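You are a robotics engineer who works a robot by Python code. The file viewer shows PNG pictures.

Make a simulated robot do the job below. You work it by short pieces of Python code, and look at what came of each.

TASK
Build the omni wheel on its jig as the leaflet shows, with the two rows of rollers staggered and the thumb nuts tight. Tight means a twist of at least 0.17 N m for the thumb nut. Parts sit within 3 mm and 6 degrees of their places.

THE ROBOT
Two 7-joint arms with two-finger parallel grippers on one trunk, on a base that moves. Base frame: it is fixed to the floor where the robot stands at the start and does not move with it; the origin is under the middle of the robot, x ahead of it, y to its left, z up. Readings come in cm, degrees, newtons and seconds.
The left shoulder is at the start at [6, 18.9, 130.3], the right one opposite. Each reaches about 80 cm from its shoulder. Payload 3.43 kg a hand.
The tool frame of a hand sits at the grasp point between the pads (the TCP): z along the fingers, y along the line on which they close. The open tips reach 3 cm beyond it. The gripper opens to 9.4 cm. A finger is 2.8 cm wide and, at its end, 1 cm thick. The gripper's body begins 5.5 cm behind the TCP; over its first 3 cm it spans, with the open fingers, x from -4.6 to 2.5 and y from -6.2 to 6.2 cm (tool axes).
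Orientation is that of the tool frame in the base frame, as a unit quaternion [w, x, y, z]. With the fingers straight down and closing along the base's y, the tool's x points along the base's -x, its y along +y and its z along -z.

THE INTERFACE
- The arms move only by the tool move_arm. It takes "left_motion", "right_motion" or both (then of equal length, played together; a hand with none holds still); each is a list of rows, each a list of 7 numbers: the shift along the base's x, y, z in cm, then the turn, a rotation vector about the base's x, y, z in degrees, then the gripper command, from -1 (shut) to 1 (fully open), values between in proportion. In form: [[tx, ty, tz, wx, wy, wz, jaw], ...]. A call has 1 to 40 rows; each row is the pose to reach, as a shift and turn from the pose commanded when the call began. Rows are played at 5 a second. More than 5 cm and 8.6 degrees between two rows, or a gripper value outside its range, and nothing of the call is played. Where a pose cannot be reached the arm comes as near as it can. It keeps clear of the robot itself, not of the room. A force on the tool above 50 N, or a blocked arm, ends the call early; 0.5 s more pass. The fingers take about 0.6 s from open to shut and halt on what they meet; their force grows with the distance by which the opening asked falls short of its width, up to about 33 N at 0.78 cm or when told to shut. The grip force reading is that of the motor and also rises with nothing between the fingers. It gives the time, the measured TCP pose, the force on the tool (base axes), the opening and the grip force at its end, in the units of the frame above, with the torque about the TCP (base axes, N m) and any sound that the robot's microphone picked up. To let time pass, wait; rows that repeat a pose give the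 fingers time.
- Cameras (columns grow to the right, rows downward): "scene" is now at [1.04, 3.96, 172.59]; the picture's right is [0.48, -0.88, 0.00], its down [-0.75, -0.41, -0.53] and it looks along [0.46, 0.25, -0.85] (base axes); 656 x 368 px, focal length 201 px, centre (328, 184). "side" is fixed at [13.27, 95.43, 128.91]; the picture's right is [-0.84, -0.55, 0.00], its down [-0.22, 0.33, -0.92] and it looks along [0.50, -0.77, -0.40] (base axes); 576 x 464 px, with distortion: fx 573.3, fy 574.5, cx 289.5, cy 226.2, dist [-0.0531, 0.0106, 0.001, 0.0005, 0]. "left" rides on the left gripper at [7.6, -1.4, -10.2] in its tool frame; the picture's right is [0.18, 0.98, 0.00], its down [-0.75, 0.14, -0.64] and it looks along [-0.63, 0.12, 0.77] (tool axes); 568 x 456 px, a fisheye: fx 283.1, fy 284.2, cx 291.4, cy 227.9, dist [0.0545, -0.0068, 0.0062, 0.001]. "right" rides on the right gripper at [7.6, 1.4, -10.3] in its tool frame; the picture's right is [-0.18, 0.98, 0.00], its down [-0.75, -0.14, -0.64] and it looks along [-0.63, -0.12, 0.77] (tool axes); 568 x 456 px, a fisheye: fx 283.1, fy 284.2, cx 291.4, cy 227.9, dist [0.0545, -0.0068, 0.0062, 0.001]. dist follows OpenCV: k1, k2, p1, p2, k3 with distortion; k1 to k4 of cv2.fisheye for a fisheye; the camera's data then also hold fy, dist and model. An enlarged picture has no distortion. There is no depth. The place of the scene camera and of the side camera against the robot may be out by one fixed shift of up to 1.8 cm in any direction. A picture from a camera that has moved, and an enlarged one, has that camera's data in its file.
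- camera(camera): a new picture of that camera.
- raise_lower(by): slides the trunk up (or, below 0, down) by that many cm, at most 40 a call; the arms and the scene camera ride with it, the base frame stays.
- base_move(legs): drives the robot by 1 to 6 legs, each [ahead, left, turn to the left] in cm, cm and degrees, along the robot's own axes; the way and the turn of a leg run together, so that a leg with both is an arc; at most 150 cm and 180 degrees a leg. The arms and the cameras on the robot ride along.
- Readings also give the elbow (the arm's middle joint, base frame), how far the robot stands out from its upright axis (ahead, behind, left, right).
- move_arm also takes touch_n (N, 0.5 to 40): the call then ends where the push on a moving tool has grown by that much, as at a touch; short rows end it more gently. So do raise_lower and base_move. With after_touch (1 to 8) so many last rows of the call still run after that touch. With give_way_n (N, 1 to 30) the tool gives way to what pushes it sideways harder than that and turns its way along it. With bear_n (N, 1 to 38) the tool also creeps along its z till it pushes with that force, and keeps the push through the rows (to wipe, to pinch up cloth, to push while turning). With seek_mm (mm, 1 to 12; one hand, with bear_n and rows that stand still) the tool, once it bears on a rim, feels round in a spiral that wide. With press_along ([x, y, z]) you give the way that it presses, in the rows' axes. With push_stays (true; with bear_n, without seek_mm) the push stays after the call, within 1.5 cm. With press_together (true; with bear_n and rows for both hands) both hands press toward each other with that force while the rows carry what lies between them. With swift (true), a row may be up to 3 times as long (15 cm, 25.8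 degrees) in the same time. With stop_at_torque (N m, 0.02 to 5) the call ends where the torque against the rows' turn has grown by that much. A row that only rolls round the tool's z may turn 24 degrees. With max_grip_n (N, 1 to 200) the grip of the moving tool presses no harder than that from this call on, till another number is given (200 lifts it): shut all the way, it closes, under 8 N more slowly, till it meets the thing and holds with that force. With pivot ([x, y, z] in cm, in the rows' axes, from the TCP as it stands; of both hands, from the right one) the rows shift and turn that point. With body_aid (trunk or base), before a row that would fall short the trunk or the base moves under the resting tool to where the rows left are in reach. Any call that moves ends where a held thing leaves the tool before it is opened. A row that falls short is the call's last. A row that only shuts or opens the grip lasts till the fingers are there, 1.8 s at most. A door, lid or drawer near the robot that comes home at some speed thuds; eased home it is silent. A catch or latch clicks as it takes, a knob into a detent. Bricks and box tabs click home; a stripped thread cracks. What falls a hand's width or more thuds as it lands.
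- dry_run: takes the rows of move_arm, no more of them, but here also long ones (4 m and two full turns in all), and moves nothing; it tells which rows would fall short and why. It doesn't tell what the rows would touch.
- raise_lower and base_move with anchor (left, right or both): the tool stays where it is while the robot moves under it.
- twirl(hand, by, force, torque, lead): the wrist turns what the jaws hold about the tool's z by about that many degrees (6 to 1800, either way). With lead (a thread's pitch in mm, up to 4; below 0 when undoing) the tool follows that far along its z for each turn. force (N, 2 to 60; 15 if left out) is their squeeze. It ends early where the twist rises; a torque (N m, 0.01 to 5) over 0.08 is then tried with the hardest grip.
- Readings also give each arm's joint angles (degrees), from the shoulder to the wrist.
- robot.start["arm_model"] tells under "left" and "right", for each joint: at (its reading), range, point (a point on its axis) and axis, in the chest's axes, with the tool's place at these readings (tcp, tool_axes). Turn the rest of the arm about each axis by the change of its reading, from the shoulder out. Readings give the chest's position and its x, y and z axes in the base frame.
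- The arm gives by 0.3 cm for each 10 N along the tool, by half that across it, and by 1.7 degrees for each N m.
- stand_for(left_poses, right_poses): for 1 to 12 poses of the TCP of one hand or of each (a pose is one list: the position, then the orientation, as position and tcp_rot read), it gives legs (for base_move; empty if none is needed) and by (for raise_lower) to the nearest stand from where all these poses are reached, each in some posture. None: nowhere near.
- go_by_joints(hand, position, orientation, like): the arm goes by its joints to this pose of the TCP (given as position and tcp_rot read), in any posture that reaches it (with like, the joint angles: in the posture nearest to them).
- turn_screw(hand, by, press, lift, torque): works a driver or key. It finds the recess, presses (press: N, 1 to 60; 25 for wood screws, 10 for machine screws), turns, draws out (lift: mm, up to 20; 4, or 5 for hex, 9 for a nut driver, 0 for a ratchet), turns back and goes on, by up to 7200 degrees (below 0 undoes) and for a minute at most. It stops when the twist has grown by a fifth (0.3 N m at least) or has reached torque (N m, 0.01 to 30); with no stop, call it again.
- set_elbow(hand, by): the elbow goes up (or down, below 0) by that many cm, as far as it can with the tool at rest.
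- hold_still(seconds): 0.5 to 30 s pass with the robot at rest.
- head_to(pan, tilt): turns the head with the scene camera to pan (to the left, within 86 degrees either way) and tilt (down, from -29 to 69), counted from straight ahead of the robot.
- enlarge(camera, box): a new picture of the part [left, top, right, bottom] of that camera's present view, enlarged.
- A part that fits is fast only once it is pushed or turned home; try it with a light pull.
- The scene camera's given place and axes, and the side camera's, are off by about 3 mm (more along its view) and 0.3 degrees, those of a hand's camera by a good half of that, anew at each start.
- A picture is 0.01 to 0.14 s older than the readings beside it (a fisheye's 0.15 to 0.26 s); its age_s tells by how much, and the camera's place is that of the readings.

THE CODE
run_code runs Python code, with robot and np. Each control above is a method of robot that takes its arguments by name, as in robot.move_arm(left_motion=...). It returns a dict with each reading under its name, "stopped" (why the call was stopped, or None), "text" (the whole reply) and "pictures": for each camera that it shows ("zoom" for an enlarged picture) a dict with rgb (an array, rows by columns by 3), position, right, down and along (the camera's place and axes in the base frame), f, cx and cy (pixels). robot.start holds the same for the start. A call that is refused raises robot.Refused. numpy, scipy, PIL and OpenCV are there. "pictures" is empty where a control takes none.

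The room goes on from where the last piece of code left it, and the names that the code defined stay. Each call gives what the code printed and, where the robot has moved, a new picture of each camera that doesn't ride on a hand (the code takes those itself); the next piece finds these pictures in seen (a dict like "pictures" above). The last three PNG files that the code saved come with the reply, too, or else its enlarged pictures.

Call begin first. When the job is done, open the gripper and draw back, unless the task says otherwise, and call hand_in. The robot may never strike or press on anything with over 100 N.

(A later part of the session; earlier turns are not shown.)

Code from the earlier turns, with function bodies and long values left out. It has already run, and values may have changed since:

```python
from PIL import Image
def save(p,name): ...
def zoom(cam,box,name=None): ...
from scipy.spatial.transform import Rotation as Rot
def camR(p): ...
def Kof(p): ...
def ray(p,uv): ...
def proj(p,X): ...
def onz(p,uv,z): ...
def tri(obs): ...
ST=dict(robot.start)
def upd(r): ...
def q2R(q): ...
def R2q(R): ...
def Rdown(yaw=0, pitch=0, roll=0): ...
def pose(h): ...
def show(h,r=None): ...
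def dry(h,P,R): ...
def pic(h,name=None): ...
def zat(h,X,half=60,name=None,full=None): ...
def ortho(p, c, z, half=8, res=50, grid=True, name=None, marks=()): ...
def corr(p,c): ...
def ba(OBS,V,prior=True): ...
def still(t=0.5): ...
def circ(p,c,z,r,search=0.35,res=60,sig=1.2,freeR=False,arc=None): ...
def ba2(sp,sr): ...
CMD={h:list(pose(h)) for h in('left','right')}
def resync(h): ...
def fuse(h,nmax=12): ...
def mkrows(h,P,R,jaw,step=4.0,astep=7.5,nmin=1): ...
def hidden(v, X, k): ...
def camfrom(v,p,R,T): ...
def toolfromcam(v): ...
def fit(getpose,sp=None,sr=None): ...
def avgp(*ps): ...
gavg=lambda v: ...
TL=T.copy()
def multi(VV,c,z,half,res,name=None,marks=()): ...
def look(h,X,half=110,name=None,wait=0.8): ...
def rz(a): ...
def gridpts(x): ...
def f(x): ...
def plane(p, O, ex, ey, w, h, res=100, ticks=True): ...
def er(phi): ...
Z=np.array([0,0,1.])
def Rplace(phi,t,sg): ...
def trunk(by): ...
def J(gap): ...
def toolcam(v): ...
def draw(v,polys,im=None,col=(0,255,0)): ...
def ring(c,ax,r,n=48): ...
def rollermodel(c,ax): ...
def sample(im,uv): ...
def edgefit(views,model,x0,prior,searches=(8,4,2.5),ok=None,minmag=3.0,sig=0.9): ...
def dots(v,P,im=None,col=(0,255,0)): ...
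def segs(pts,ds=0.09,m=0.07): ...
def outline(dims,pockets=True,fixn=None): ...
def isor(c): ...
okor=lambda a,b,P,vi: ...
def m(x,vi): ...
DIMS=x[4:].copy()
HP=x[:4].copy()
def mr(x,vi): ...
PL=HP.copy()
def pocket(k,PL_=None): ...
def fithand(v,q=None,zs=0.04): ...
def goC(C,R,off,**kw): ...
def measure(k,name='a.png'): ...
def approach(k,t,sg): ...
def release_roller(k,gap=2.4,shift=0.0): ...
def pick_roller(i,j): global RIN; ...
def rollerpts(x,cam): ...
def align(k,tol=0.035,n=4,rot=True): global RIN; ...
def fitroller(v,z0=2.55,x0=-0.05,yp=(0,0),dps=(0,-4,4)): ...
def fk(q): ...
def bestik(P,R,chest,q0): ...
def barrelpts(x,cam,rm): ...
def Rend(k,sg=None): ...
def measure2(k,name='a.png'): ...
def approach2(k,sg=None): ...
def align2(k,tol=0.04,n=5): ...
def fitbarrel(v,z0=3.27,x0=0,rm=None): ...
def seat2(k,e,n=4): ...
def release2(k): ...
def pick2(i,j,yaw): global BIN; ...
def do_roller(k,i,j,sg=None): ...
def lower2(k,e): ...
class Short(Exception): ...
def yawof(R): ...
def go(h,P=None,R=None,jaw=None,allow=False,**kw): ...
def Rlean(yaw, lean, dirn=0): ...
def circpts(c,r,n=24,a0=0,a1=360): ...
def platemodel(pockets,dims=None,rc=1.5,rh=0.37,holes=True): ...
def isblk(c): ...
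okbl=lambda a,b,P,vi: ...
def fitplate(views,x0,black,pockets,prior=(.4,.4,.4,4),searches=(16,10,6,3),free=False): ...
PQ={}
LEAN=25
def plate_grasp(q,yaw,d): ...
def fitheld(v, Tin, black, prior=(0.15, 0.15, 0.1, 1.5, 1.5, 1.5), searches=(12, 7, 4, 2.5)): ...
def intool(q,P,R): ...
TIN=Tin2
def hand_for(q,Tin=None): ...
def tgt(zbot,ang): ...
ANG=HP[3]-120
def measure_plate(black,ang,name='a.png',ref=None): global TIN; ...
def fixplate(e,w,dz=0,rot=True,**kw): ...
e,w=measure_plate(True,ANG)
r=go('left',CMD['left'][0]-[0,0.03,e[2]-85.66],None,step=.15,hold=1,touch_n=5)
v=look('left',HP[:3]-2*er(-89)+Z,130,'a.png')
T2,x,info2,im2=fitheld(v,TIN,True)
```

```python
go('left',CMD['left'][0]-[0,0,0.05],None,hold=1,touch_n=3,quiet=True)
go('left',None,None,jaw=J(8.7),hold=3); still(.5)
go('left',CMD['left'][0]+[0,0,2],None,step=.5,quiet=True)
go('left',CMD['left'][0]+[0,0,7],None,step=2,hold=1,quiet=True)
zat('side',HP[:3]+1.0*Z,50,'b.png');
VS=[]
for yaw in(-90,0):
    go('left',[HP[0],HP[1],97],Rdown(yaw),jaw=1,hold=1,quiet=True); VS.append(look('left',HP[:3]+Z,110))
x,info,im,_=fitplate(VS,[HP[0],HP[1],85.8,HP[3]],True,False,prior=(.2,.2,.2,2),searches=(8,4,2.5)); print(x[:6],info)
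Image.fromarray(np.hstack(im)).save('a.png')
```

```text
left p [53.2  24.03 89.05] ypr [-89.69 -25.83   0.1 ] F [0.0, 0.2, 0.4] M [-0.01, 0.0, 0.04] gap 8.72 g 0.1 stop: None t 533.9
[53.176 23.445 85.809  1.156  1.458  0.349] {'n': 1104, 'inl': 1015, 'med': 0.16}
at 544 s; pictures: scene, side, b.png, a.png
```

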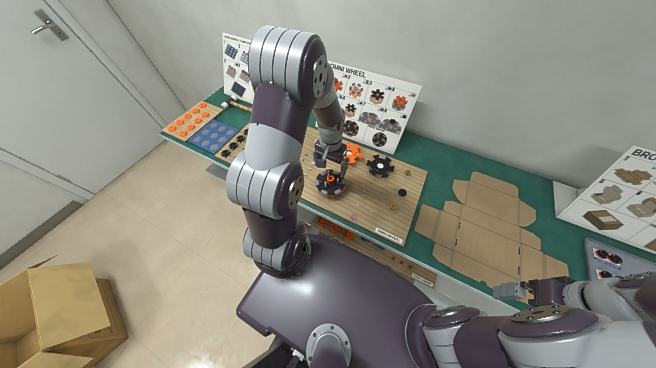

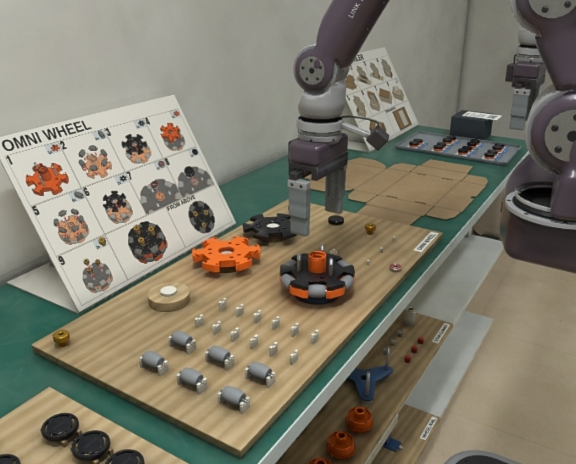

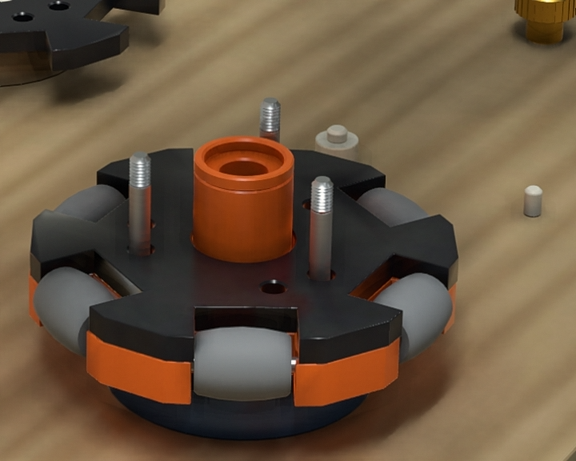

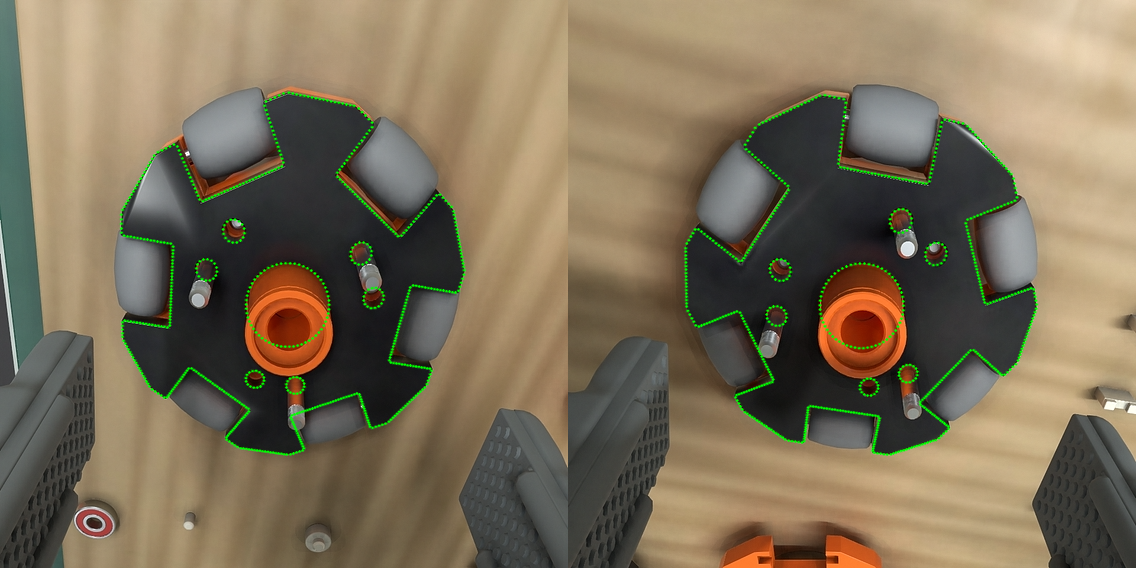

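```python
def studpts(c,ang):
    Ps=[];Ts=[]
    for an in (45,165,285):
        a,b=circpts(np.r_[c[:2],88.80]+3.009*er(ang+an),0.2,24);Ps.append(a);Ts.append(b)
    return np.vstack(Ps),np.vstack(Ts)
def survey(black,q0,yaws=(-90,0,90),name='a.png',VS=None):
    if VS is None:
        VS=[]
        for yaw in yaws:
            go('left',[HP[0],HP[1],q0[2]+11.5],Rdown(yaw),jaw=1,hold=1,quiet=True); VS.append(look('left',q0[:3],100))
    P0,T0=platemodel(not black,None,1.455,.35); n0=len(P0)
    def mm(x,vi):
        R=Rot.from_euler('z',x[3],degrees=True); v=VS[vi]; d=x[7:].reshape(-1,3)[vi]; a,b=studpts(x[4:6],x[6])
        return camfrom(v,v['P']+d,v['R'],TL),np.vstack([R.apply(P0)+x[:3],a]),np.vstack([R.apply(T0),b])
    def ok(a,b,P,vi):
        g=(okbl if black else okor)(a,b,P,vi); g[n0:]=True; return g
    x,info=edgefit(VS,mm,list(q0[:4])+[HP[0],HP[1],HP[3]]+[0]*3*len(VS),[.1,.1,.1,1,.04,.04,.5]+[.05]*3*len(VS),searches=(7,4,2.5),ok=ok,minmag=1.5)
    print('plate',x[:4],'studs',x[4:7],info)
    if name: Image.fromarray(np.hstack([dots(*mm(x,i)[:2]) for i in range(len(VS))])).save(name)
    return x[:4].copy(),x[4:7].copy(),[mm(x,i)[0] for i in range(len(VS))]
go('left',[HP[0],HP[1],97],Rdown(80),jaw=1,hold=1,quiet=True); VS.append(look('left',HP[:3]+Z,110))
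B1,SD,VC=survey(True,np.array([53.19,23.45,85.8,1.1]),VS=VS,name='b.png')
q=PQ['or']
def plate_grasp(q,yaw,d,off=0.55):
    R=Rdown(yaw,LEAN); P=np.array(q[:3])-off*er(yaw)+(3.228-d)*Z
    return P,R
Pg,Rg=plate_grasp(q,q[3]+30,0.65)
go('left',[66,23,98],Rdown(40,10),quiet=True)
go('left',Pg+[0,0,8],Rg,jaw=J(9.1),hold=1,quiet=True); still(.5); resync('left')
for hgt in(5,3,1.2):
    go('left',Pg+[0,0,hgt],Rg,hold=1,quiet=True); still(.5); fuse('left')
v=look('left',q[:3]-2*er(q[3]+30),150)
Tin,x,info,im=fitheld(v,intool(q,v['P'],v['R']),False); print(x,info,v['P']-Pg,ST['left_joint angles'])
Image.fromarray(im).save('a.png')
```

```text
plate [53.195 23.443 85.77   1.162] studs [53.231 23.451  0.624] {'n': 1759, 'inl': 1616, 'med': 0.19}
[ 0.025 -0.021  0.03  -0.085  0.011 -0.107] {'n': 668, 'inl': 606, 'med': 0.29} [0.05  0.031 1.125] [-1.5, 42.5, 24.0, 80.2, -50.4, 21.7, 87.7]
at 555 s; pictures: scene, side, b.png, a.png
```

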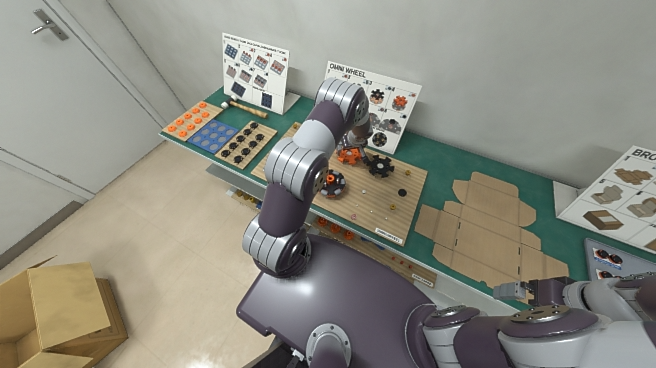

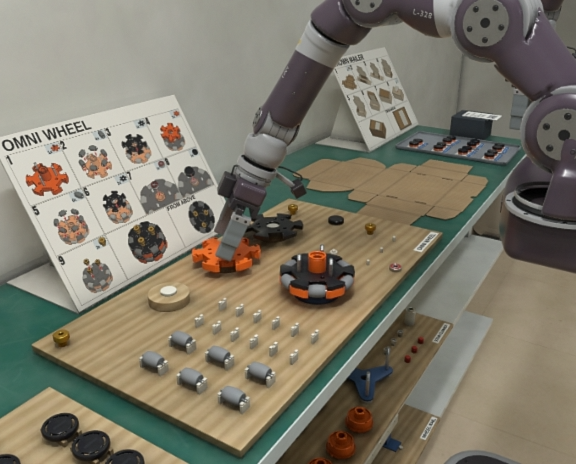

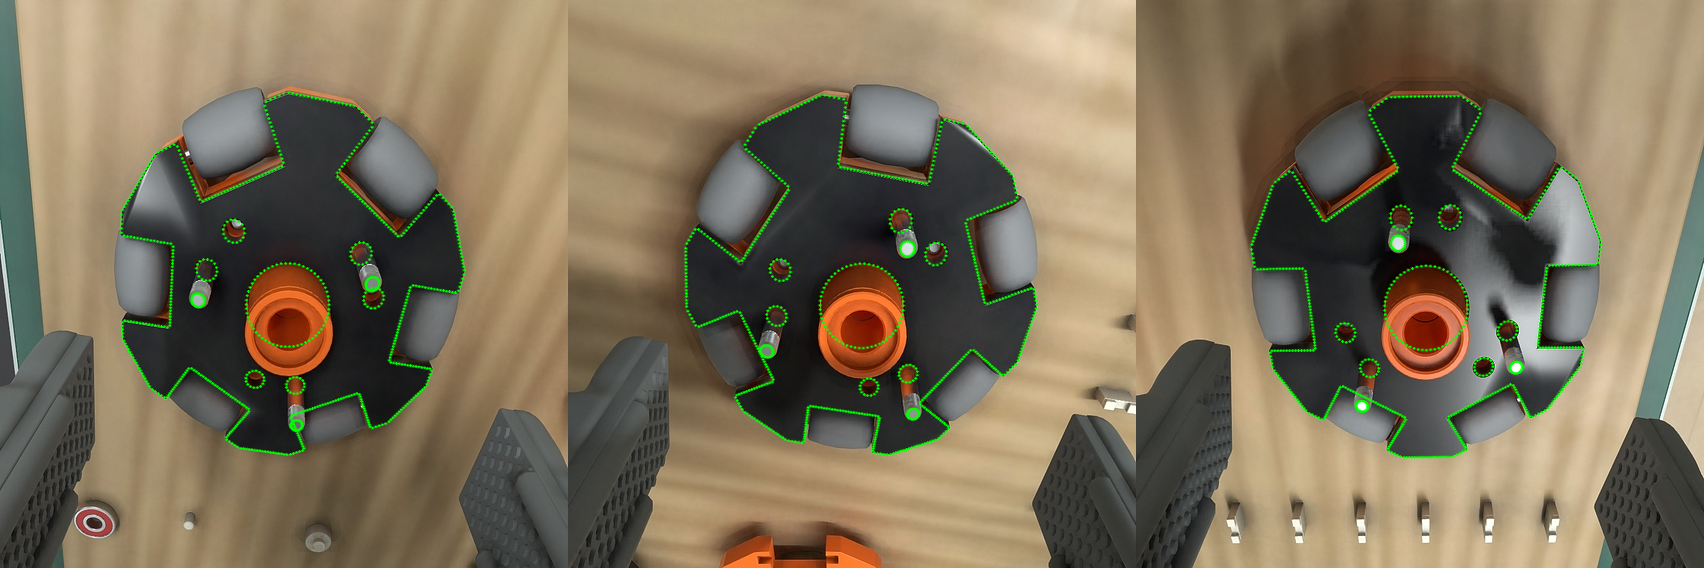

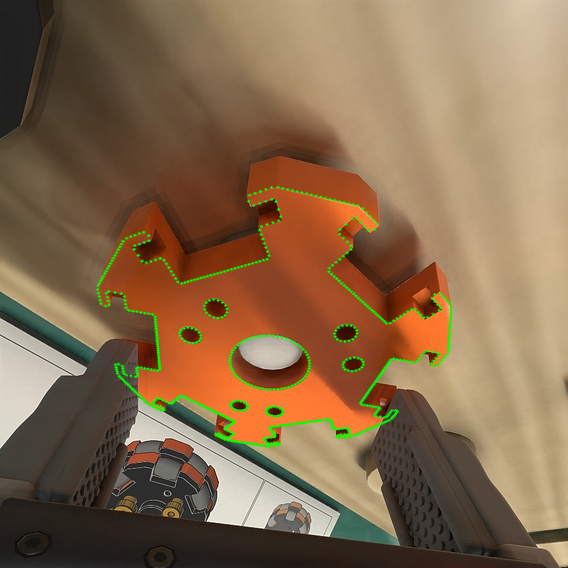

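```python
r=go('left',Pg,Rg,step=.3,hold=1,touch_n=3); assert not r['stopped']
go('left',None,None,jaw=-1,hold=3,max_grip_n=30); still(.5)
v=look('left',q[:3]-2*er(q[3]+30),150,wait=0)
Tin,x,info,im=fitheld(v,intool(q,v['P'],v['R']),False); print(x,info)
go('left',CMD['left'][0]+[0,0,2],None,step=.3,hold=1,touch_n=6)
v=look('left',q[:3]-2*er(q[3]+30)+2*Z,150)
TIN,x,info,im=fitheld(v,Tin,False); print(x,info)
assert 7.8<ST['left_finger_gap']<8.2 and info['inl']>450
REFBLACK=True
def fithand(v,q=None,zs=0.04):
    q=PL if q is None else q
    P,Tn=outline(DIMS,not REFBLACK); R=Rot.from_euler('z',q[3],degrees=True); P=R.apply(P)+q[:3]; Tn=R.apply(Tn)
    def mm(x,vi): return camfrom(v,v['P']+x[:3],Rot.from_rotvec(x[3:],degrees=True)*v['R'],TL),P,Tn
    x,info=edgefit([v],mm,np.zeros(6),[.08,.08,zs,.12,.12,.12],searches=(7,4,2.5),ok=okbl if REFBLACK else okor,minmag=1.5 if REFBLACK else 3)
    return v['P']+x[:3],Rot.from_rotvec(x[3:],degrees=True)*v['R'],x,info,dots(mm(x,0)[0],P)
PL=B1.copy(); HP[:2]=SD[:2]; HP[3]=0.67; TH=1.28; ANG=HP[3]+30
go('left',CMD['left'][0]+[0,0,8],None,step=2,quiet=True)
P,R=hand_for(tgt(93,ANG))
go('left',CMD['left'][0]-[3,0,0],R,astep=4,quiet=True)
go('left',P,R,step=2.5,hold=1); still(.5); resync('left'); print(ST['left_joint angles'])
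for zb in (91.5,90.3,89.3):
    go('left',*hand_for(tgt(zb,ANG)),step=.6,hold=1,quiet=True,touch_n=4); still(.5); fuse('left')
for it in range(4):
    e,w=measure_plate(False,ANG)
    if np.hypot(*e[:2])<0.04 and np.linalg.norm(w)<0.5: break
    fixplate(e,w,rot=np.linalg.norm(w)>0.4)
print(ST['left_joint angles']); zat('side',HP[:3]+3*Z,55,'b.png');
```

```text
left p [71.32 23.32 87.08] ypr [ 40.86 -24.93   0.08] F [-0.2, 0.6, 0.2] M [0.01, -0.03, -0.01] gap 9.09 g 0.0 stop: None t 556.0
left p [71.37 23.36 87.  ] ypr [ 40.83 -24.86   0.24] F [-0.2, 0.4, 0.3] M [-0.04, 0.02, 0.02] gap 8.03 g 33.1 stop: None t 557.2
[ 0.016  0.002  0.059 -0.134  0.046 -0.135] {'n': 629, 'inl': 550, 'med': 0.37}
left p [71.35 23.36 89.29] ypr [ 40.58 -24.82   0.19] F [-0.7, -0.2, -0.7] M [0.02, -0.02, 0.0] gap 8.03 g 32.9 stop: None t 559.7
[-0.004 -0.004  0.001  0.002  0.047  0.001] {'n': 623, 'inl': 552, 'med': 0.36}
left p [53.06 22.95 96.81] ypr [ 60.99 -24.98   0.31] F [0.0, 0.4, -0.6] M [-0.02, 0.02, 0.0] gap 8.03 g 32.8 stop: None t 565.5
[-6.9, 5.3, 34.1, 115.6, -58.2, 27.5, 121.0]
hand fix [-0.037 -0.015 -0.028] {'n': 82, 'inl': 67, 'med': 0.24} slip [ 0.004  0.004  0.004 -0.086 -0.029  0.004] {'n': 621, 'inl': 550, 'med': 0.37}
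plate err xy [ 0.049 -0.016] bottom z 89.24 turn needed [ 0.047 -0.158  0.055]
hand fix [-0.019  0.035 -0.015] {'n': 98, 'inl': 84, 'med': 0.24} slip [ 0.     0.    -0.    -0.013 -0.003 -0.015] {'n': 620, 'inl': 554, 'med': 0.36}
plate err xy [-0.017  0.073] bottom z 89.26 turn needed [ 0.021 -0.142  0.085]
hand fix [-0.023  0.041 -0.016] {'n': 86, 'inl': 74, 'med': 0.17} slip [ 0.001  0.002  0.    -0.014 -0.006 -0.005] {'n': 623, 'inl': 550, 'med': 0.37}
plate err xy [-0.024 -0.011] bottom z 89.27 turn needed [-0.046 -0.15   0.113]
[-7.1, 7.9, 42.0, 110.9, -68.7, 24.9, 132.3]
at 574 s; pictures: scene, side, a.png, b.png
```

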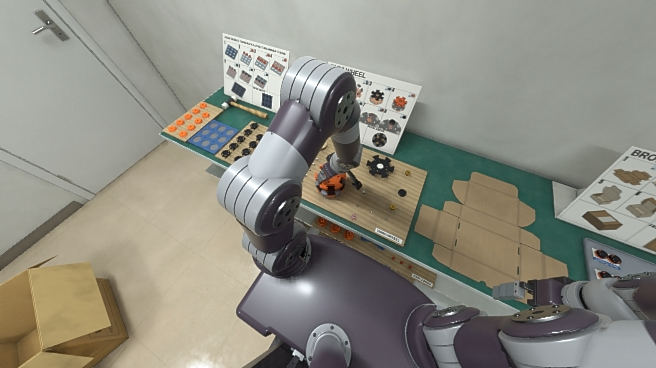

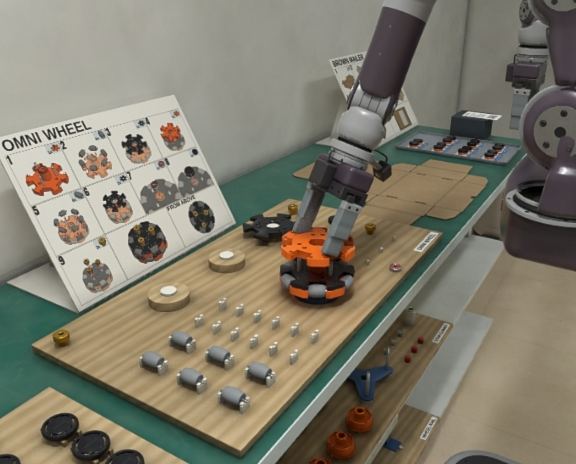

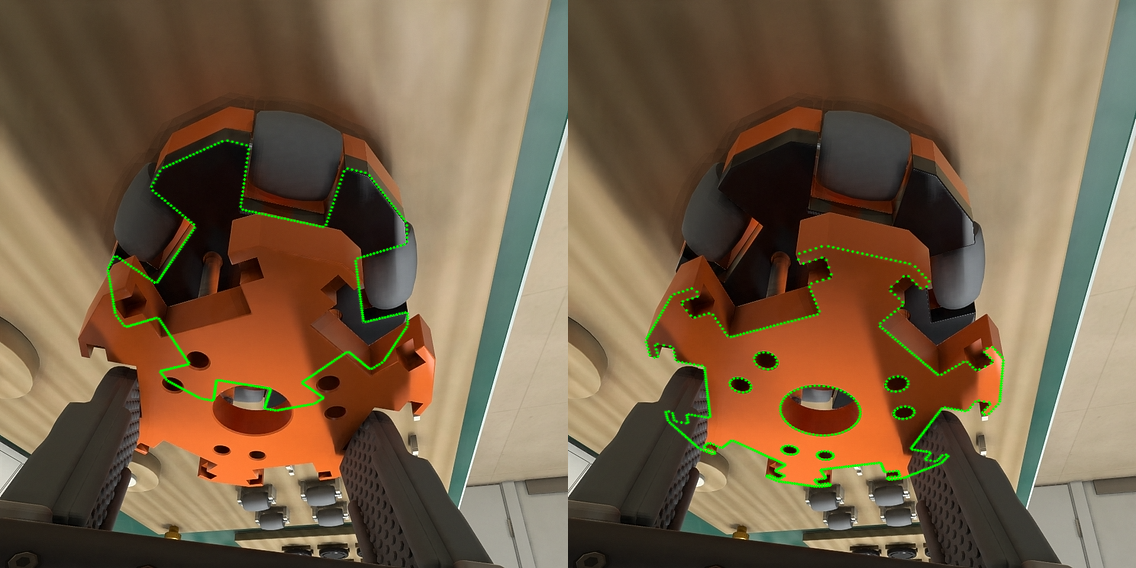

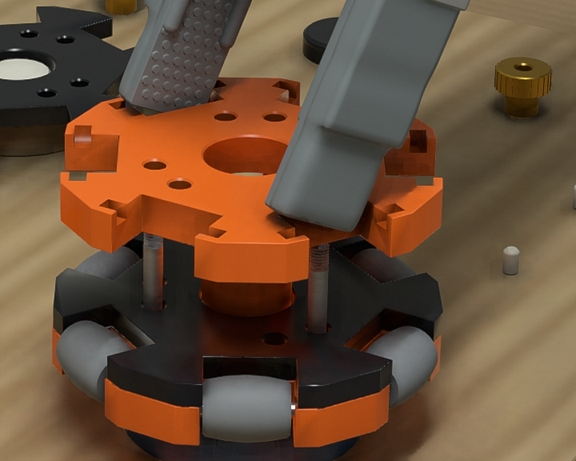

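```python
r=go('left',CMD['left'][0]-[e[0],e[1],1.5],None,step=.1,hold=1,touch_n=4)
e,w=measure_plate(False,ANG)
if not r['stopped']:
    r=go('left',CMD['left'][0]-[e[0]*.5,e[1]*.5,e[2]-85.65],None,step=.12,hold=1,touch_n=5)
v=look('left',HP[:3]-2*er(60)+2*Z,130,'a.png'); T2,x,info2,im2=fitheld(v,TIN,False); print(x,v['P']+v['R'].apply(T2[0]))
show('left'); zat('side',HP[:3]+1.5*Z,55,'b.png');
```

```text
left p [53.   22.92 91.74] ypr [ 60.44 -24.98   0.43] F [0.1, -0.2, -0.9] M [0.02, 0.0, 0.02] gap 8.03 g 33.0 stop: None t 578.0
hand fix [-0.009 -0.017 -0.014] {'n': 39, 'inl': 35, 'med': 0.13} slip [ 0.004 -0.001 -0.003  0.004  0.059  0.02 ] {'n': 621, 'inl': 529, 'med': 0.38}
plate err xy [ 0.027 -0.035] bottom z 87.81 turn needed [ 0.101 -0.214  0.104]
left p [53.02 22.96 89.78] ypr [ 60.5  -24.83   0.64] F [-1.5, 0.5, -0.2] M [0.01, 0.07, 0.0] gap 8.03 g 33.1 stop: stopped in row 19 (left hand): the force on the tool changed by as much as was asked; the commanded pose now lies on the row's line, as far along as the tool got t 583.2
[-0.006  0.     0.012 -0.013 -0.01  -0.017] [53.255 23.433 87.192]
left p [53.03 22.96 89.78] ypr [ 60.5  -24.83   0.64] F [-2.3, -0.1, -0.8] M [0.04, 0.02, 0.04] gap 8.03 g 32.9 stop: None t 584.0
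at 584 s; pictures: scene, side, a.png, b.png
```

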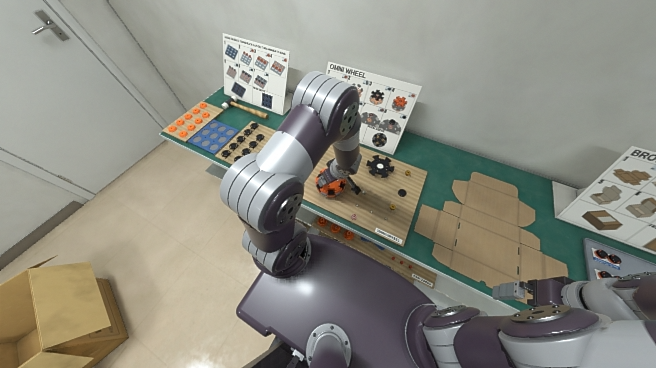

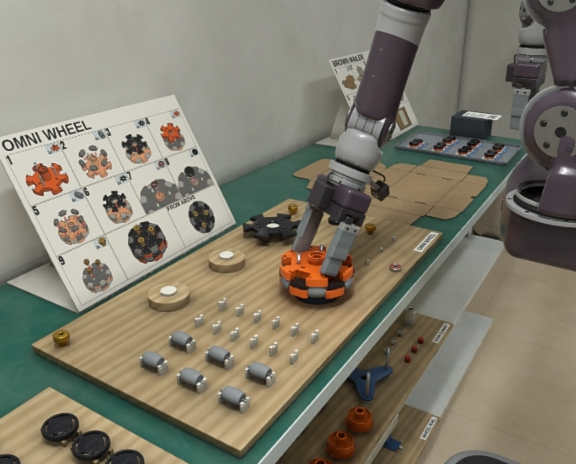

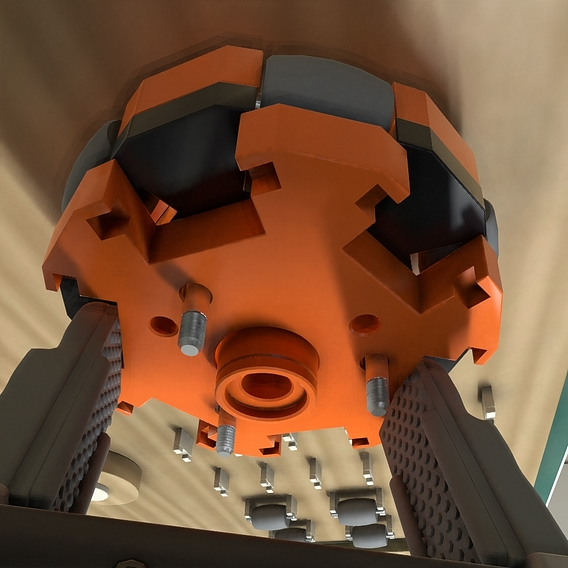

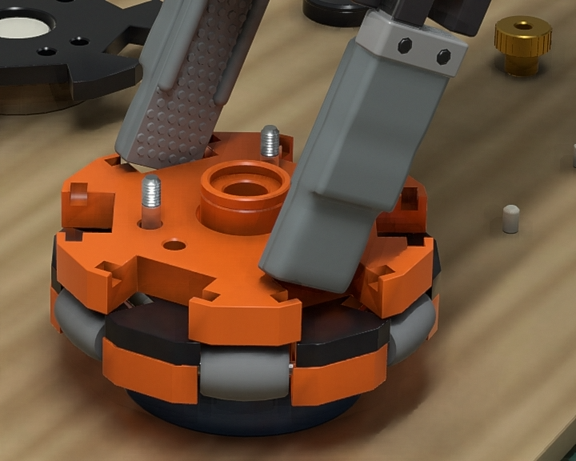

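```python
go('left',None,None,jaw=J(8.7),hold=3); still(.5)
go('left',CMD['left'][0]+[0,0,2],None,step=.5,quiet=True)
go('left',CMD['left'][0]+[0,0,7],None,step=2,hold=1,quiet=True)
trunk(8)
O2,SD,VC=survey(False,np.array([HP[0],HP[1],87.07,ANG]),yaws=(60,-10,-80))
zat('side',HP[:3]+1.0*Z,50,'b.png'); print(ST['left_joint angles'])
```

```text
left p [53.14 22.99 89.77] ypr [ 60.5  -24.83   0.64] F [0.2, 0.1, -0.4] M [0.02, 0.02, -0.01] gap 8.63 g 0.1 stop: None t 585.2
chest [14.31, 0.03, 120.95] None
plate [53.297 23.459 87.102 30.601] studs [53.254 23.463  0.608] {'n': 2239, 'inl': 1990, 'med': 0.18}
[7.8, 27.5, 18.1, 115.2, -0.2, 19.5, -87.5]
at 599 s; pictures: scene, side, a.png, b.png
```

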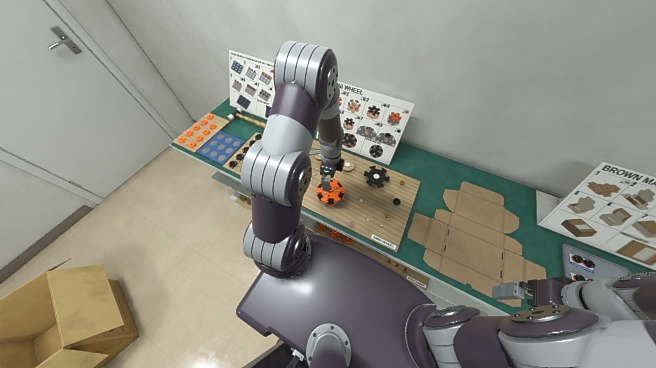

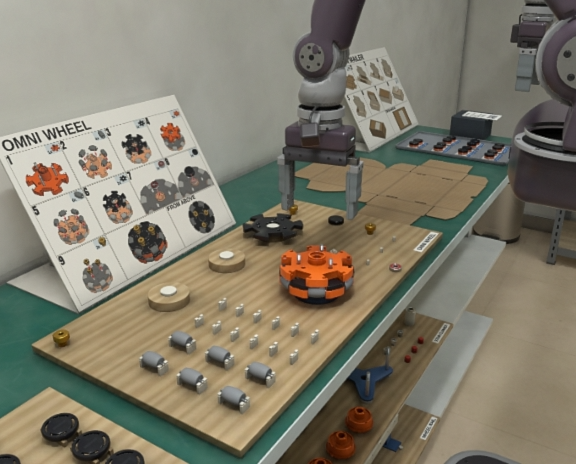

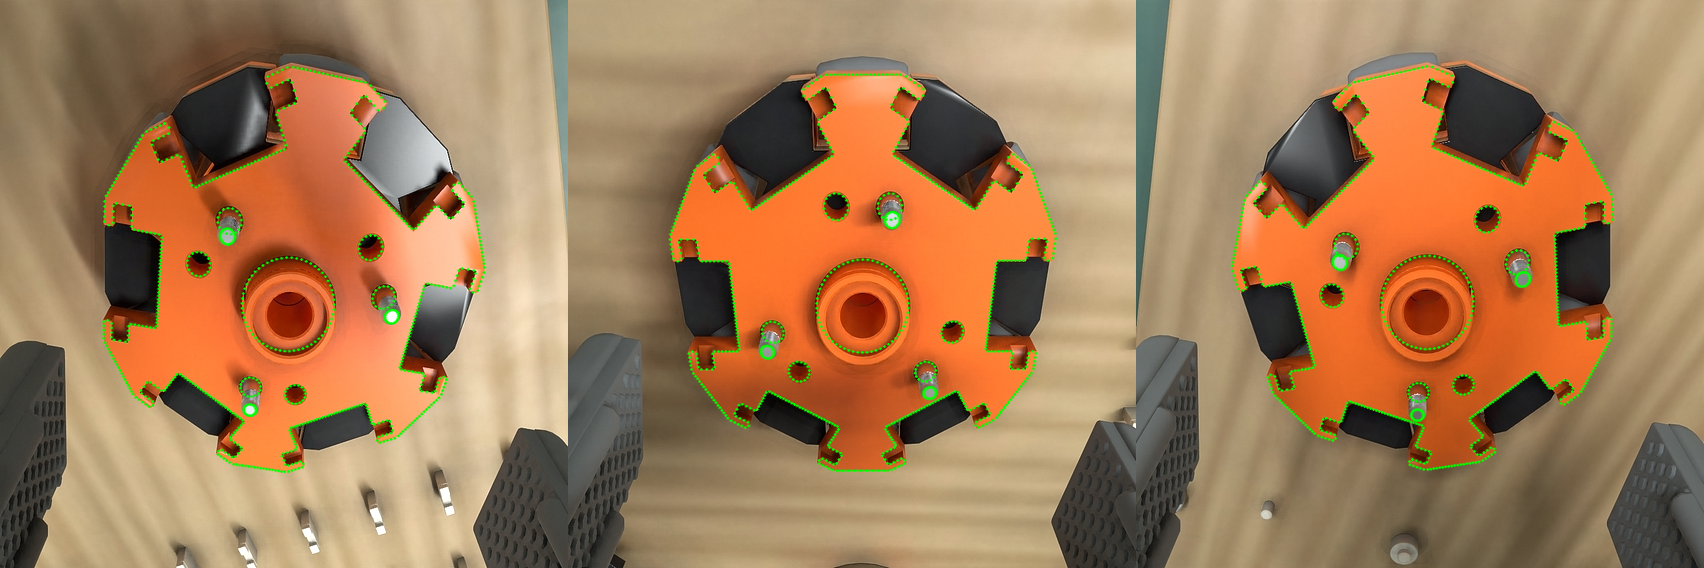

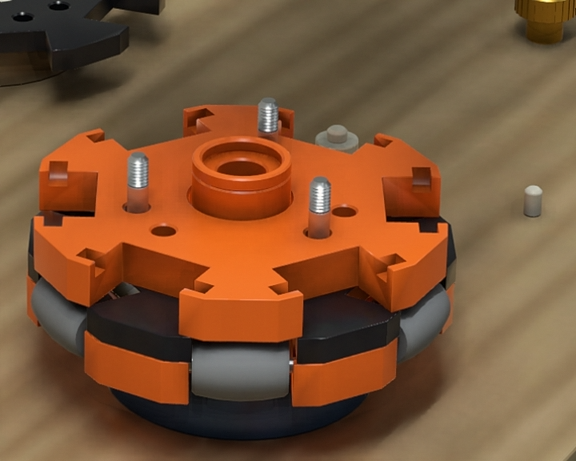

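```python
PL=O2.copy(); REFBLACK=False
im1=do_roller(0,2,2,1)
im2=do_roller(1,1,2,1)
Image.fromarray(np.hstack([im1,im2])).save('b.png')
zat('side',HP[:3]+Z,55,'c.png');
```

```text
left p [61.25 47.19 95.72] ypr [90.81 -0.08  0.24] F [-0.1, 0.6, -0.5] M [0.02, 0.02, 0.0] gap 2.54 g 9.5 stop: None t 615.8
z at grip 86.25 in hand [ 0.132  0.025  3.258 -0.02  -0.   ] {'n': 52, 'inl': 32, 'med': 0.68}
hand fix [ 0.009 -0.081 -0.012  0.023 -0.033 -0.08 ] {'n': 264, 'inl': 247, 'med': 0.13} roller [ 0.137  0.025  3.258 -0.035  0.   ] {'n': 52, 'inl': 31, 'med': 0.59}
roller-pocket: radial -0.029 tang -0.077 up 1.133; yaw -0.05 pitch -0.21
hand fix [ 0.019 -0.043 -0.019  0.021 -0.034 -0.059] {'n': 249, 'inl': 235, 'med': 0.12} roller [ 0.137  0.025  3.258 -0.031  0.   ] {'n': 52, 'inl': 31, 'med': 0.59}
roller-pocket: radial 0.035 tang 0.009 up 1.148; yaw -0.05 pitch -0.22
hand fix [-0.008 -0.069 -0.026  0.041 -0.02  -0.144] {'n': 221, 'inl': 209, 'med': 0.16} roller [ 0.137  0.025  3.258 -0.029  0.   ] {'n': 52, 'inl': 32, 'med': 0.64}
roller-pocket: radial -0.008 tang 0.096 up 0.389; yaw -0.13 pitch -0.23
hand fix [-0.053  0.01   0.062  0.038  0.037 -0.157] {'n': 219, 'inl': 204, 'med': 0.15} roller [ 0.14   0.025  3.258 -0.043  0.   ] {'n': 53, 'inl': 31, 'med': 0.67}
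roller-pocket: radial -0.030 tang 0.037 up 0.384; yaw -0.14 pitch -0.23
hand fix [ 0.001 -0.025 -0.008  0.027 -0.014 -0.049] {'n': 224, 'inl': 213, 'med': 0.14} roller [ 0.14   0.025  3.258 -0.027  0.   ] {'n': 52, 'inl': 32, 'med': 0.66}
roller-pocket: radial -0.019 tang -0.088 up 0.353; yaw -0.05 pitch -0.28
hand fix [-0.056 -0.041 -0.031  0.043 -0.011 -0.124] {'n': 232, 'inl': 218, 'med': 0.14} roller [ 0.135  0.025  3.258 -0.026  0.   ] {'n': 52, 'inl': 31, 'med': 0.57}
roller-pocket: radial 0.075 tang 0.055 up 0.363; yaw -0.02 pitch -0.24
hand fix [-0.013  0.032 -0.026  0.065 -0.082 -0.03 ] {'n': 186, 'inl': 167, 'med': 0.26} roller [ 0.147  0.025  3.256 -0.016 -0.   ] {'n': 48, 'inl': 30, 'med': 0.68}
roller-pocket: radial 0.063 tang -0.015 up -0.333; yaw -0.04 pitch -0.27
left p [54.45 46.97 95.99] ypr [90.81  0.08  0.08] F [0.5, 0.4, 0.1] M [0.01, 0.0, -0.02] gap 2.54 g 8.7 stop: None t 650.0
z at grip 86.45 in hand [ 0.06   0.025  3.318 -0.028 -0.   ] {'n': 54, 'inl': 37, 'med': 0.92}
hand fix [-0.031 -0.05  -0.079  0.021  0.089 -0.402] {'n': 274, 'inl': 238, 'med': 0.31} roller [ 0.057  0.025  3.319 -0.001 -0.001] {'n': 55, 'inl': 35, 'med': 0.89}
roller-pocket: radial 0.031 tang -0.024 up 1.077; yaw -0.69 pitch 0.02
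hand fix [ 0.047  0.009 -0.038  0.042  0.024 -0.15 ] {'n': 245, 'inl': 221, 'med': 0.23} roller [ 0.058  0.025  3.318 -0.028 -0.   ] {'n': 54, 'inl': 34, 'med': 0.86}
roller-pocket: radial -0.009 tang -0.053 up 0.378; yaw -0.46 pitch -0.04
hand fix [ 0.076 -0.012  0.007  0.017  0.021 -0.177] {'n': 244, 'inl': 220, 'med': 0.24} roller [ 0.06   0.025  3.319 -0.021 -0.   ] {'n': 55, 'inl': 36, 'med': 0.89}
roller-pocket: radial 0.031 tang -0.011 up 0.391; yaw -0.44 pitch -0.05
left p [53.18 28.73 90.23] ypr [90.32 -0.08 -0.08] F [0.2, 0.9, 0.8] M [0.03, -0.02, 0.01] gap 2.54 g 8.3 stop: stopped in row 8 (left hand): the force on the tool changed by as much as was asked; the commanded pose now lies on the row's line, as far along as the tool got t 661.5
hand fix [ 0.032 -0.012 -0.031  0.036  0.01  -0.099] {'n': 196, 'inl': 178, 'med': 0.24} roller [ 0.066  0.025  3.318  0.    -0.   ] {'n': 44, 'inl': 24, 'med': 0.74}
roller-pocket: radial -0.026 tang 0.073 up -0.231; yaw -0.39 pitch -0.06
at 667 s; pictures: scene, side, a.png, b.png, c.png
```

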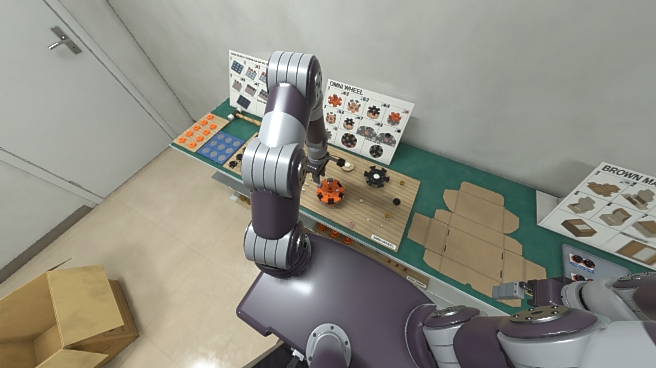

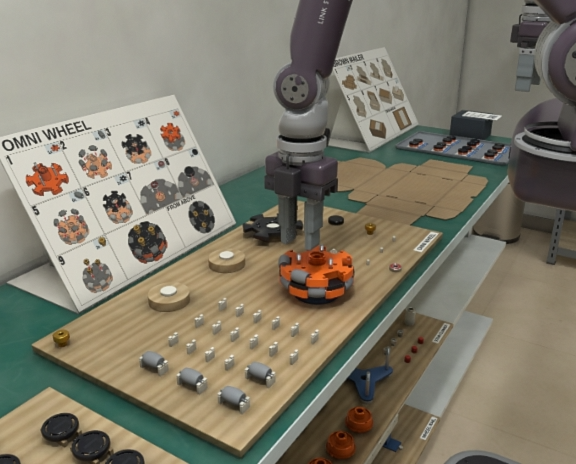

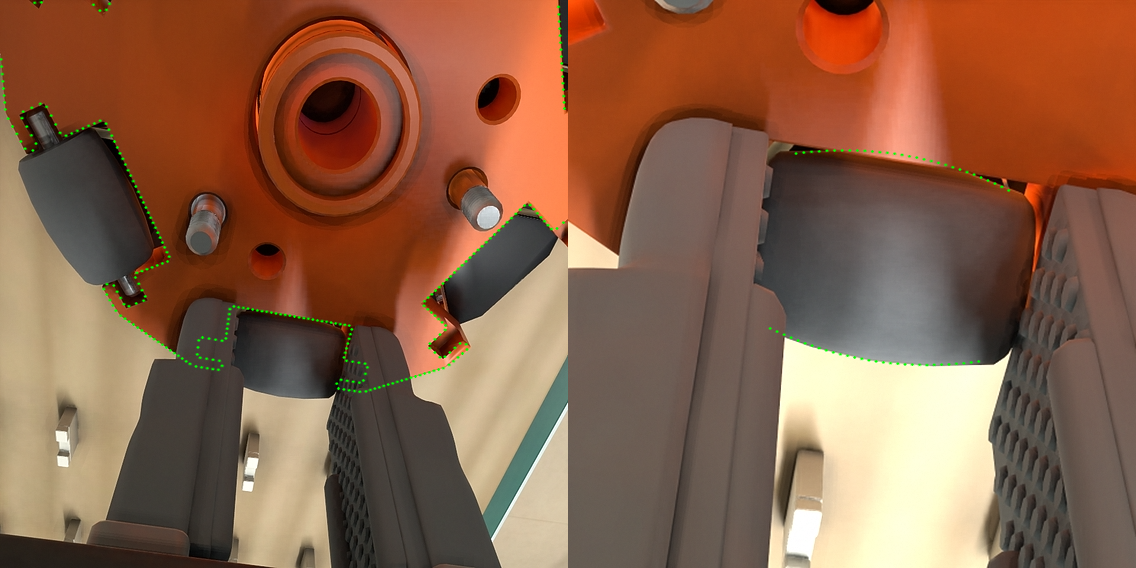

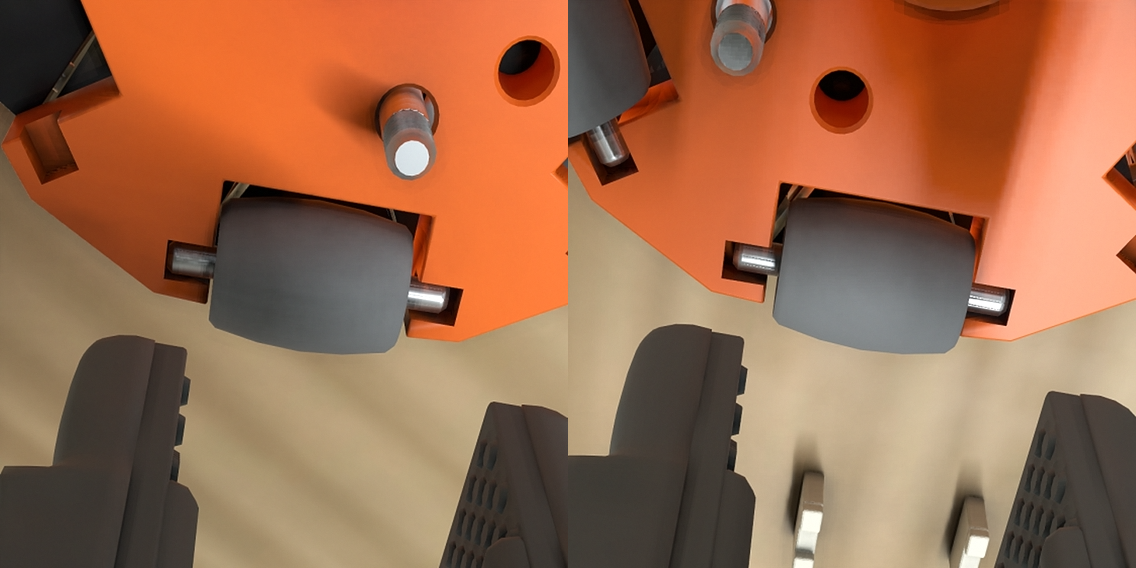

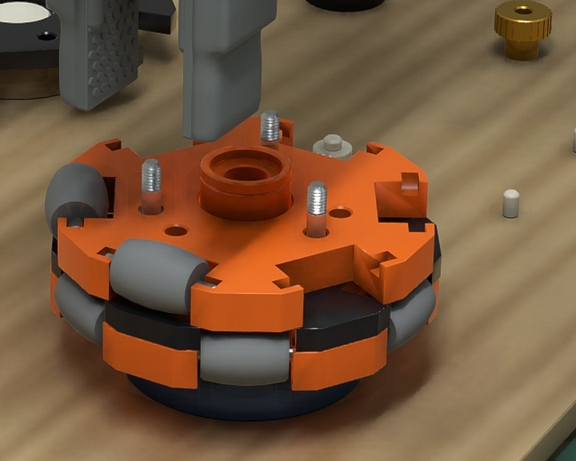

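```python
im1=do_roller(2,0,2,1)
im2=do_roller(5,2,3,1)
Image.fromarray(np.hstack([im1,im2])).save('b.png')
zat('side',HP[:3]+Z,55,'c.png');
```

```text
left p [47.95 47.01 96.24] ypr [90.65  0.08  0.08] F [0.4, -0.4, 0.1] M [-0.01, 0.0, -0.01] gap 2.53 g 8.8 stop: None t 679.0
z at grip 86.36 in hand [ 0.152  0.025  3.292 -0.023 -0.   ] {'n': 57, 'inl': 29, 'med': 0.98}
hand fix [ 0.025  0.034 -0.057 -0.033  0.081 -0.175] {'n': 266, 'inl': 234, 'med': 0.21} roller [ 0.158  0.025  3.292  0.032 -0.001] {'n': 57, 'inl': 28, 'med': 1.03}
roller-pocket: radial -0.057 tang -0.066 up 1.089; yaw -0.07 pitch 0.03
hand fix [ 0.06   0.067 -0.055 -0.024  0.085 -0.166] {'n': 265, 'inl': 238, 'med': 0.24} roller [ 0.156  0.025  3.292 -0.028 -0.   ] {'n': 57, 'inl': 29, 'med': 1.0}
roller-pocket: radial 0.006 tang -0.065 up 1.118; yaw -0.06 pitch 0.02
hand fix [ 0.003  0.002 -0.097 -0.025  0.11  -0.168] {'n': 265, 'inl': 235, 'med': 0.23} roller [ 0.155  0.025  3.292 -0.021 -0.   ] {'n': 57, 'inl': 29, 'med': 1.0}
roller-pocket: radial 0.037 tang 0.068 up 1.148; yaw -0.08 pitch 0.03
hand fix [-0.039 -0.013 -0.065 -0.044  0.095 -0.183] {'n': 265, 'inl': 233, 'med': 0.22} roller [ 0.159  0.025  3.293  0.004 -0.   ] {'n': 57, 'inl': 31, 'med': 0.93}
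roller-pocket: radial -0.043 tang 0.036 up 1.072; yaw -0.08 pitch 0.04
hand fix [ 0.048  0.025  0.008 -0.06   0.038 -0.132] {'n': 237, 'inl': 210, 'med': 0.23} roller [ 0.159  0.025  3.292  0.008 -0.001] {'n': 57, 'inl': 28, 'med': 1.01}
roller-pocket: radial 0.031 tang -0.081 up 0.441; yaw -0.04 pitch 0.03
hand fix [ 0.019  0.002 -0.092 -0.021  0.084 -0.158] {'n': 237, 'inl': 208, 'med': 0.24} roller [ 0.159  0.025  3.292  0.027 -0.001] {'n': 57, 'inl': 29, 'med': 0.97}
roller-pocket: radial -0.022 tang 0.023 up 0.410; yaw -0.04 pitch 0.04
left p [48.47 26.06 90.19] ypr [150.68   0.22  -0.06] F [0.7, 0.2, 1.4] M [0.02, -0.05, -0.03] gap 2.53 g 8.7 stop: stopped in row 8 (left hand): the force on the tool changed by as much as was asked; the commanded pose now lies on the row's line, as far along as the tool got t 694.8
hand fix [ 0.11  -0.017 -0.018  0.03   0.062  0.066] {'n': 197, 'inl': 168, 'med': 0.41} roller [ 0.158  0.025  3.292 -0.015 -0.   ] {'n': 57, 'inl': 29, 'med': 0.94}
roller-pocket: radial -0.009 tang 0.011 up -0.217; yaw 0.19 pitch -0.05
left p [60.94 52.59 96.06] ypr [-89.35  -0.16  -0.16] F [0.7, -0.6, 0.2] M [-0.02, -0.01, 0.0] gap 2.55 g 8.2 stop: None t 717.9
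z at grip 86.33 in hand [-0.056  0.025  3.282  0.05  -0.002] {'n': 54, 'inl': 37, 'med': 0.8}
hand fix [ 0.07  -0.018 -0.05  -0.043 -0.036  0.178] {'n': 255, 'inl': 246, 'med': 0.13} roller [-0.053  0.025  3.283  0.036 -0.002] {'n': 55, 'inl': 33, 'med': 0.78}
roller-pocket: radial 0.098 tang 0.079 up 1.051; yaw 0.28 pitch 0.14
hand fix [ 0.091 -0.009 -0.041 -0.042 -0.032  0.184] {'n': 258, 'inl': 252, 'med': 0.13} roller [-0.053  0.025  3.283  0.043 -0.002] {'n': 55, 'inl': 33, 'med': 0.82}
roller-pocket: radial 0.062 tang 0.074 up 1.064; yaw 0.29 pitch 0.15
hand fix [ 0.037 -0.019 -0.038 -0.043 -0.032  0.171] {'n': 260, 'inl': 250, 'med': 0.12} roller [-0.053  0.025  3.283  0.067 -0.002] {'n': 55, 'inl': 34, 'med': 0.79}
roller-pocket: radial -0.025 tang -0.016 up 1.171; yaw 0.28 pitch 0.14
hand fix [ 0.063 -0.012 -0.046 -0.042 -0.025  0.161] {'n': 231, 'inl': 225, 'med': 0.12} roller [-0.051  0.025  3.283  0.046 -0.002] {'n': 55, 'inl': 32, 'med': 0.82}
roller-pocket: radial 0.012 tang 0.052 up 0.388; yaw 0.27 pitch 0.14
hand fix [ 0.084 -0.037 -0.    -0.034 -0.008  0.13 ] {'n': 229, 'inl': 223, 'med': 0.12} roller [-0.051  0.025  3.283  0.048 -0.002] {'n': 55, 'inl': 35, 'med': 0.8}
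roller-pocket: radial 0.011 tang -0.094 up 0.391; yaw 0.25 pitch 0.15
hand fix [-0.007 -0.021 -0.104 -0.053 -0.039  0.135] {'n': 231, 'inl': 221, 'med': 0.14} roller [-0.053  0.025  3.283  0.092 -0.003] {'n': 56, 'inl': 35, 'med': 0.84}
roller-pocket: radial -0.111 tang -0.045 up 0.313; yaw 0.26 pitch 0.13
hand fix [ 0.049 -0.055 -0.066 -0.064 -0.033  0.152] {'n': 224, 'inl': 220, 'med': 0.11} roller [-0.053  0.025  3.283  0.036 -0.002] {'n': 55, 'inl': 34, 'med': 0.79}
roller-pocket: radial 0.037 tang -0.003 up 0.326; yaw 0.26 pitch 0.15
left p [57.78 20.99 90.24] ypr [-29.32   0.06   0.22] F [0.0, 0.2, 3.0] M [0.02, 0.02, 0.0] gap 2.55 g 8.7 stop: stopped in row 7 (left hand): the force on the tool changed by as much as was asked; the commanded pose now lies on the row's line, as far along as the tool got t 735.6
hand fix [ 0.047 -0.061 -0.108 -0.116 -0.055  0.109] {'n': 190, 'inl': 178, 'med': 0.29} roller [-0.042  0.025  3.282  0.145 -0.003] {'n': 43, 'inl': 23, 'med': 0.94}
roller-pocket: radial 0.005 tang 0.061 up -0.259; yaw 0.21 pitch 0.11
at 741 s; pictures: scene, side, a.png, b.png, c.png
```

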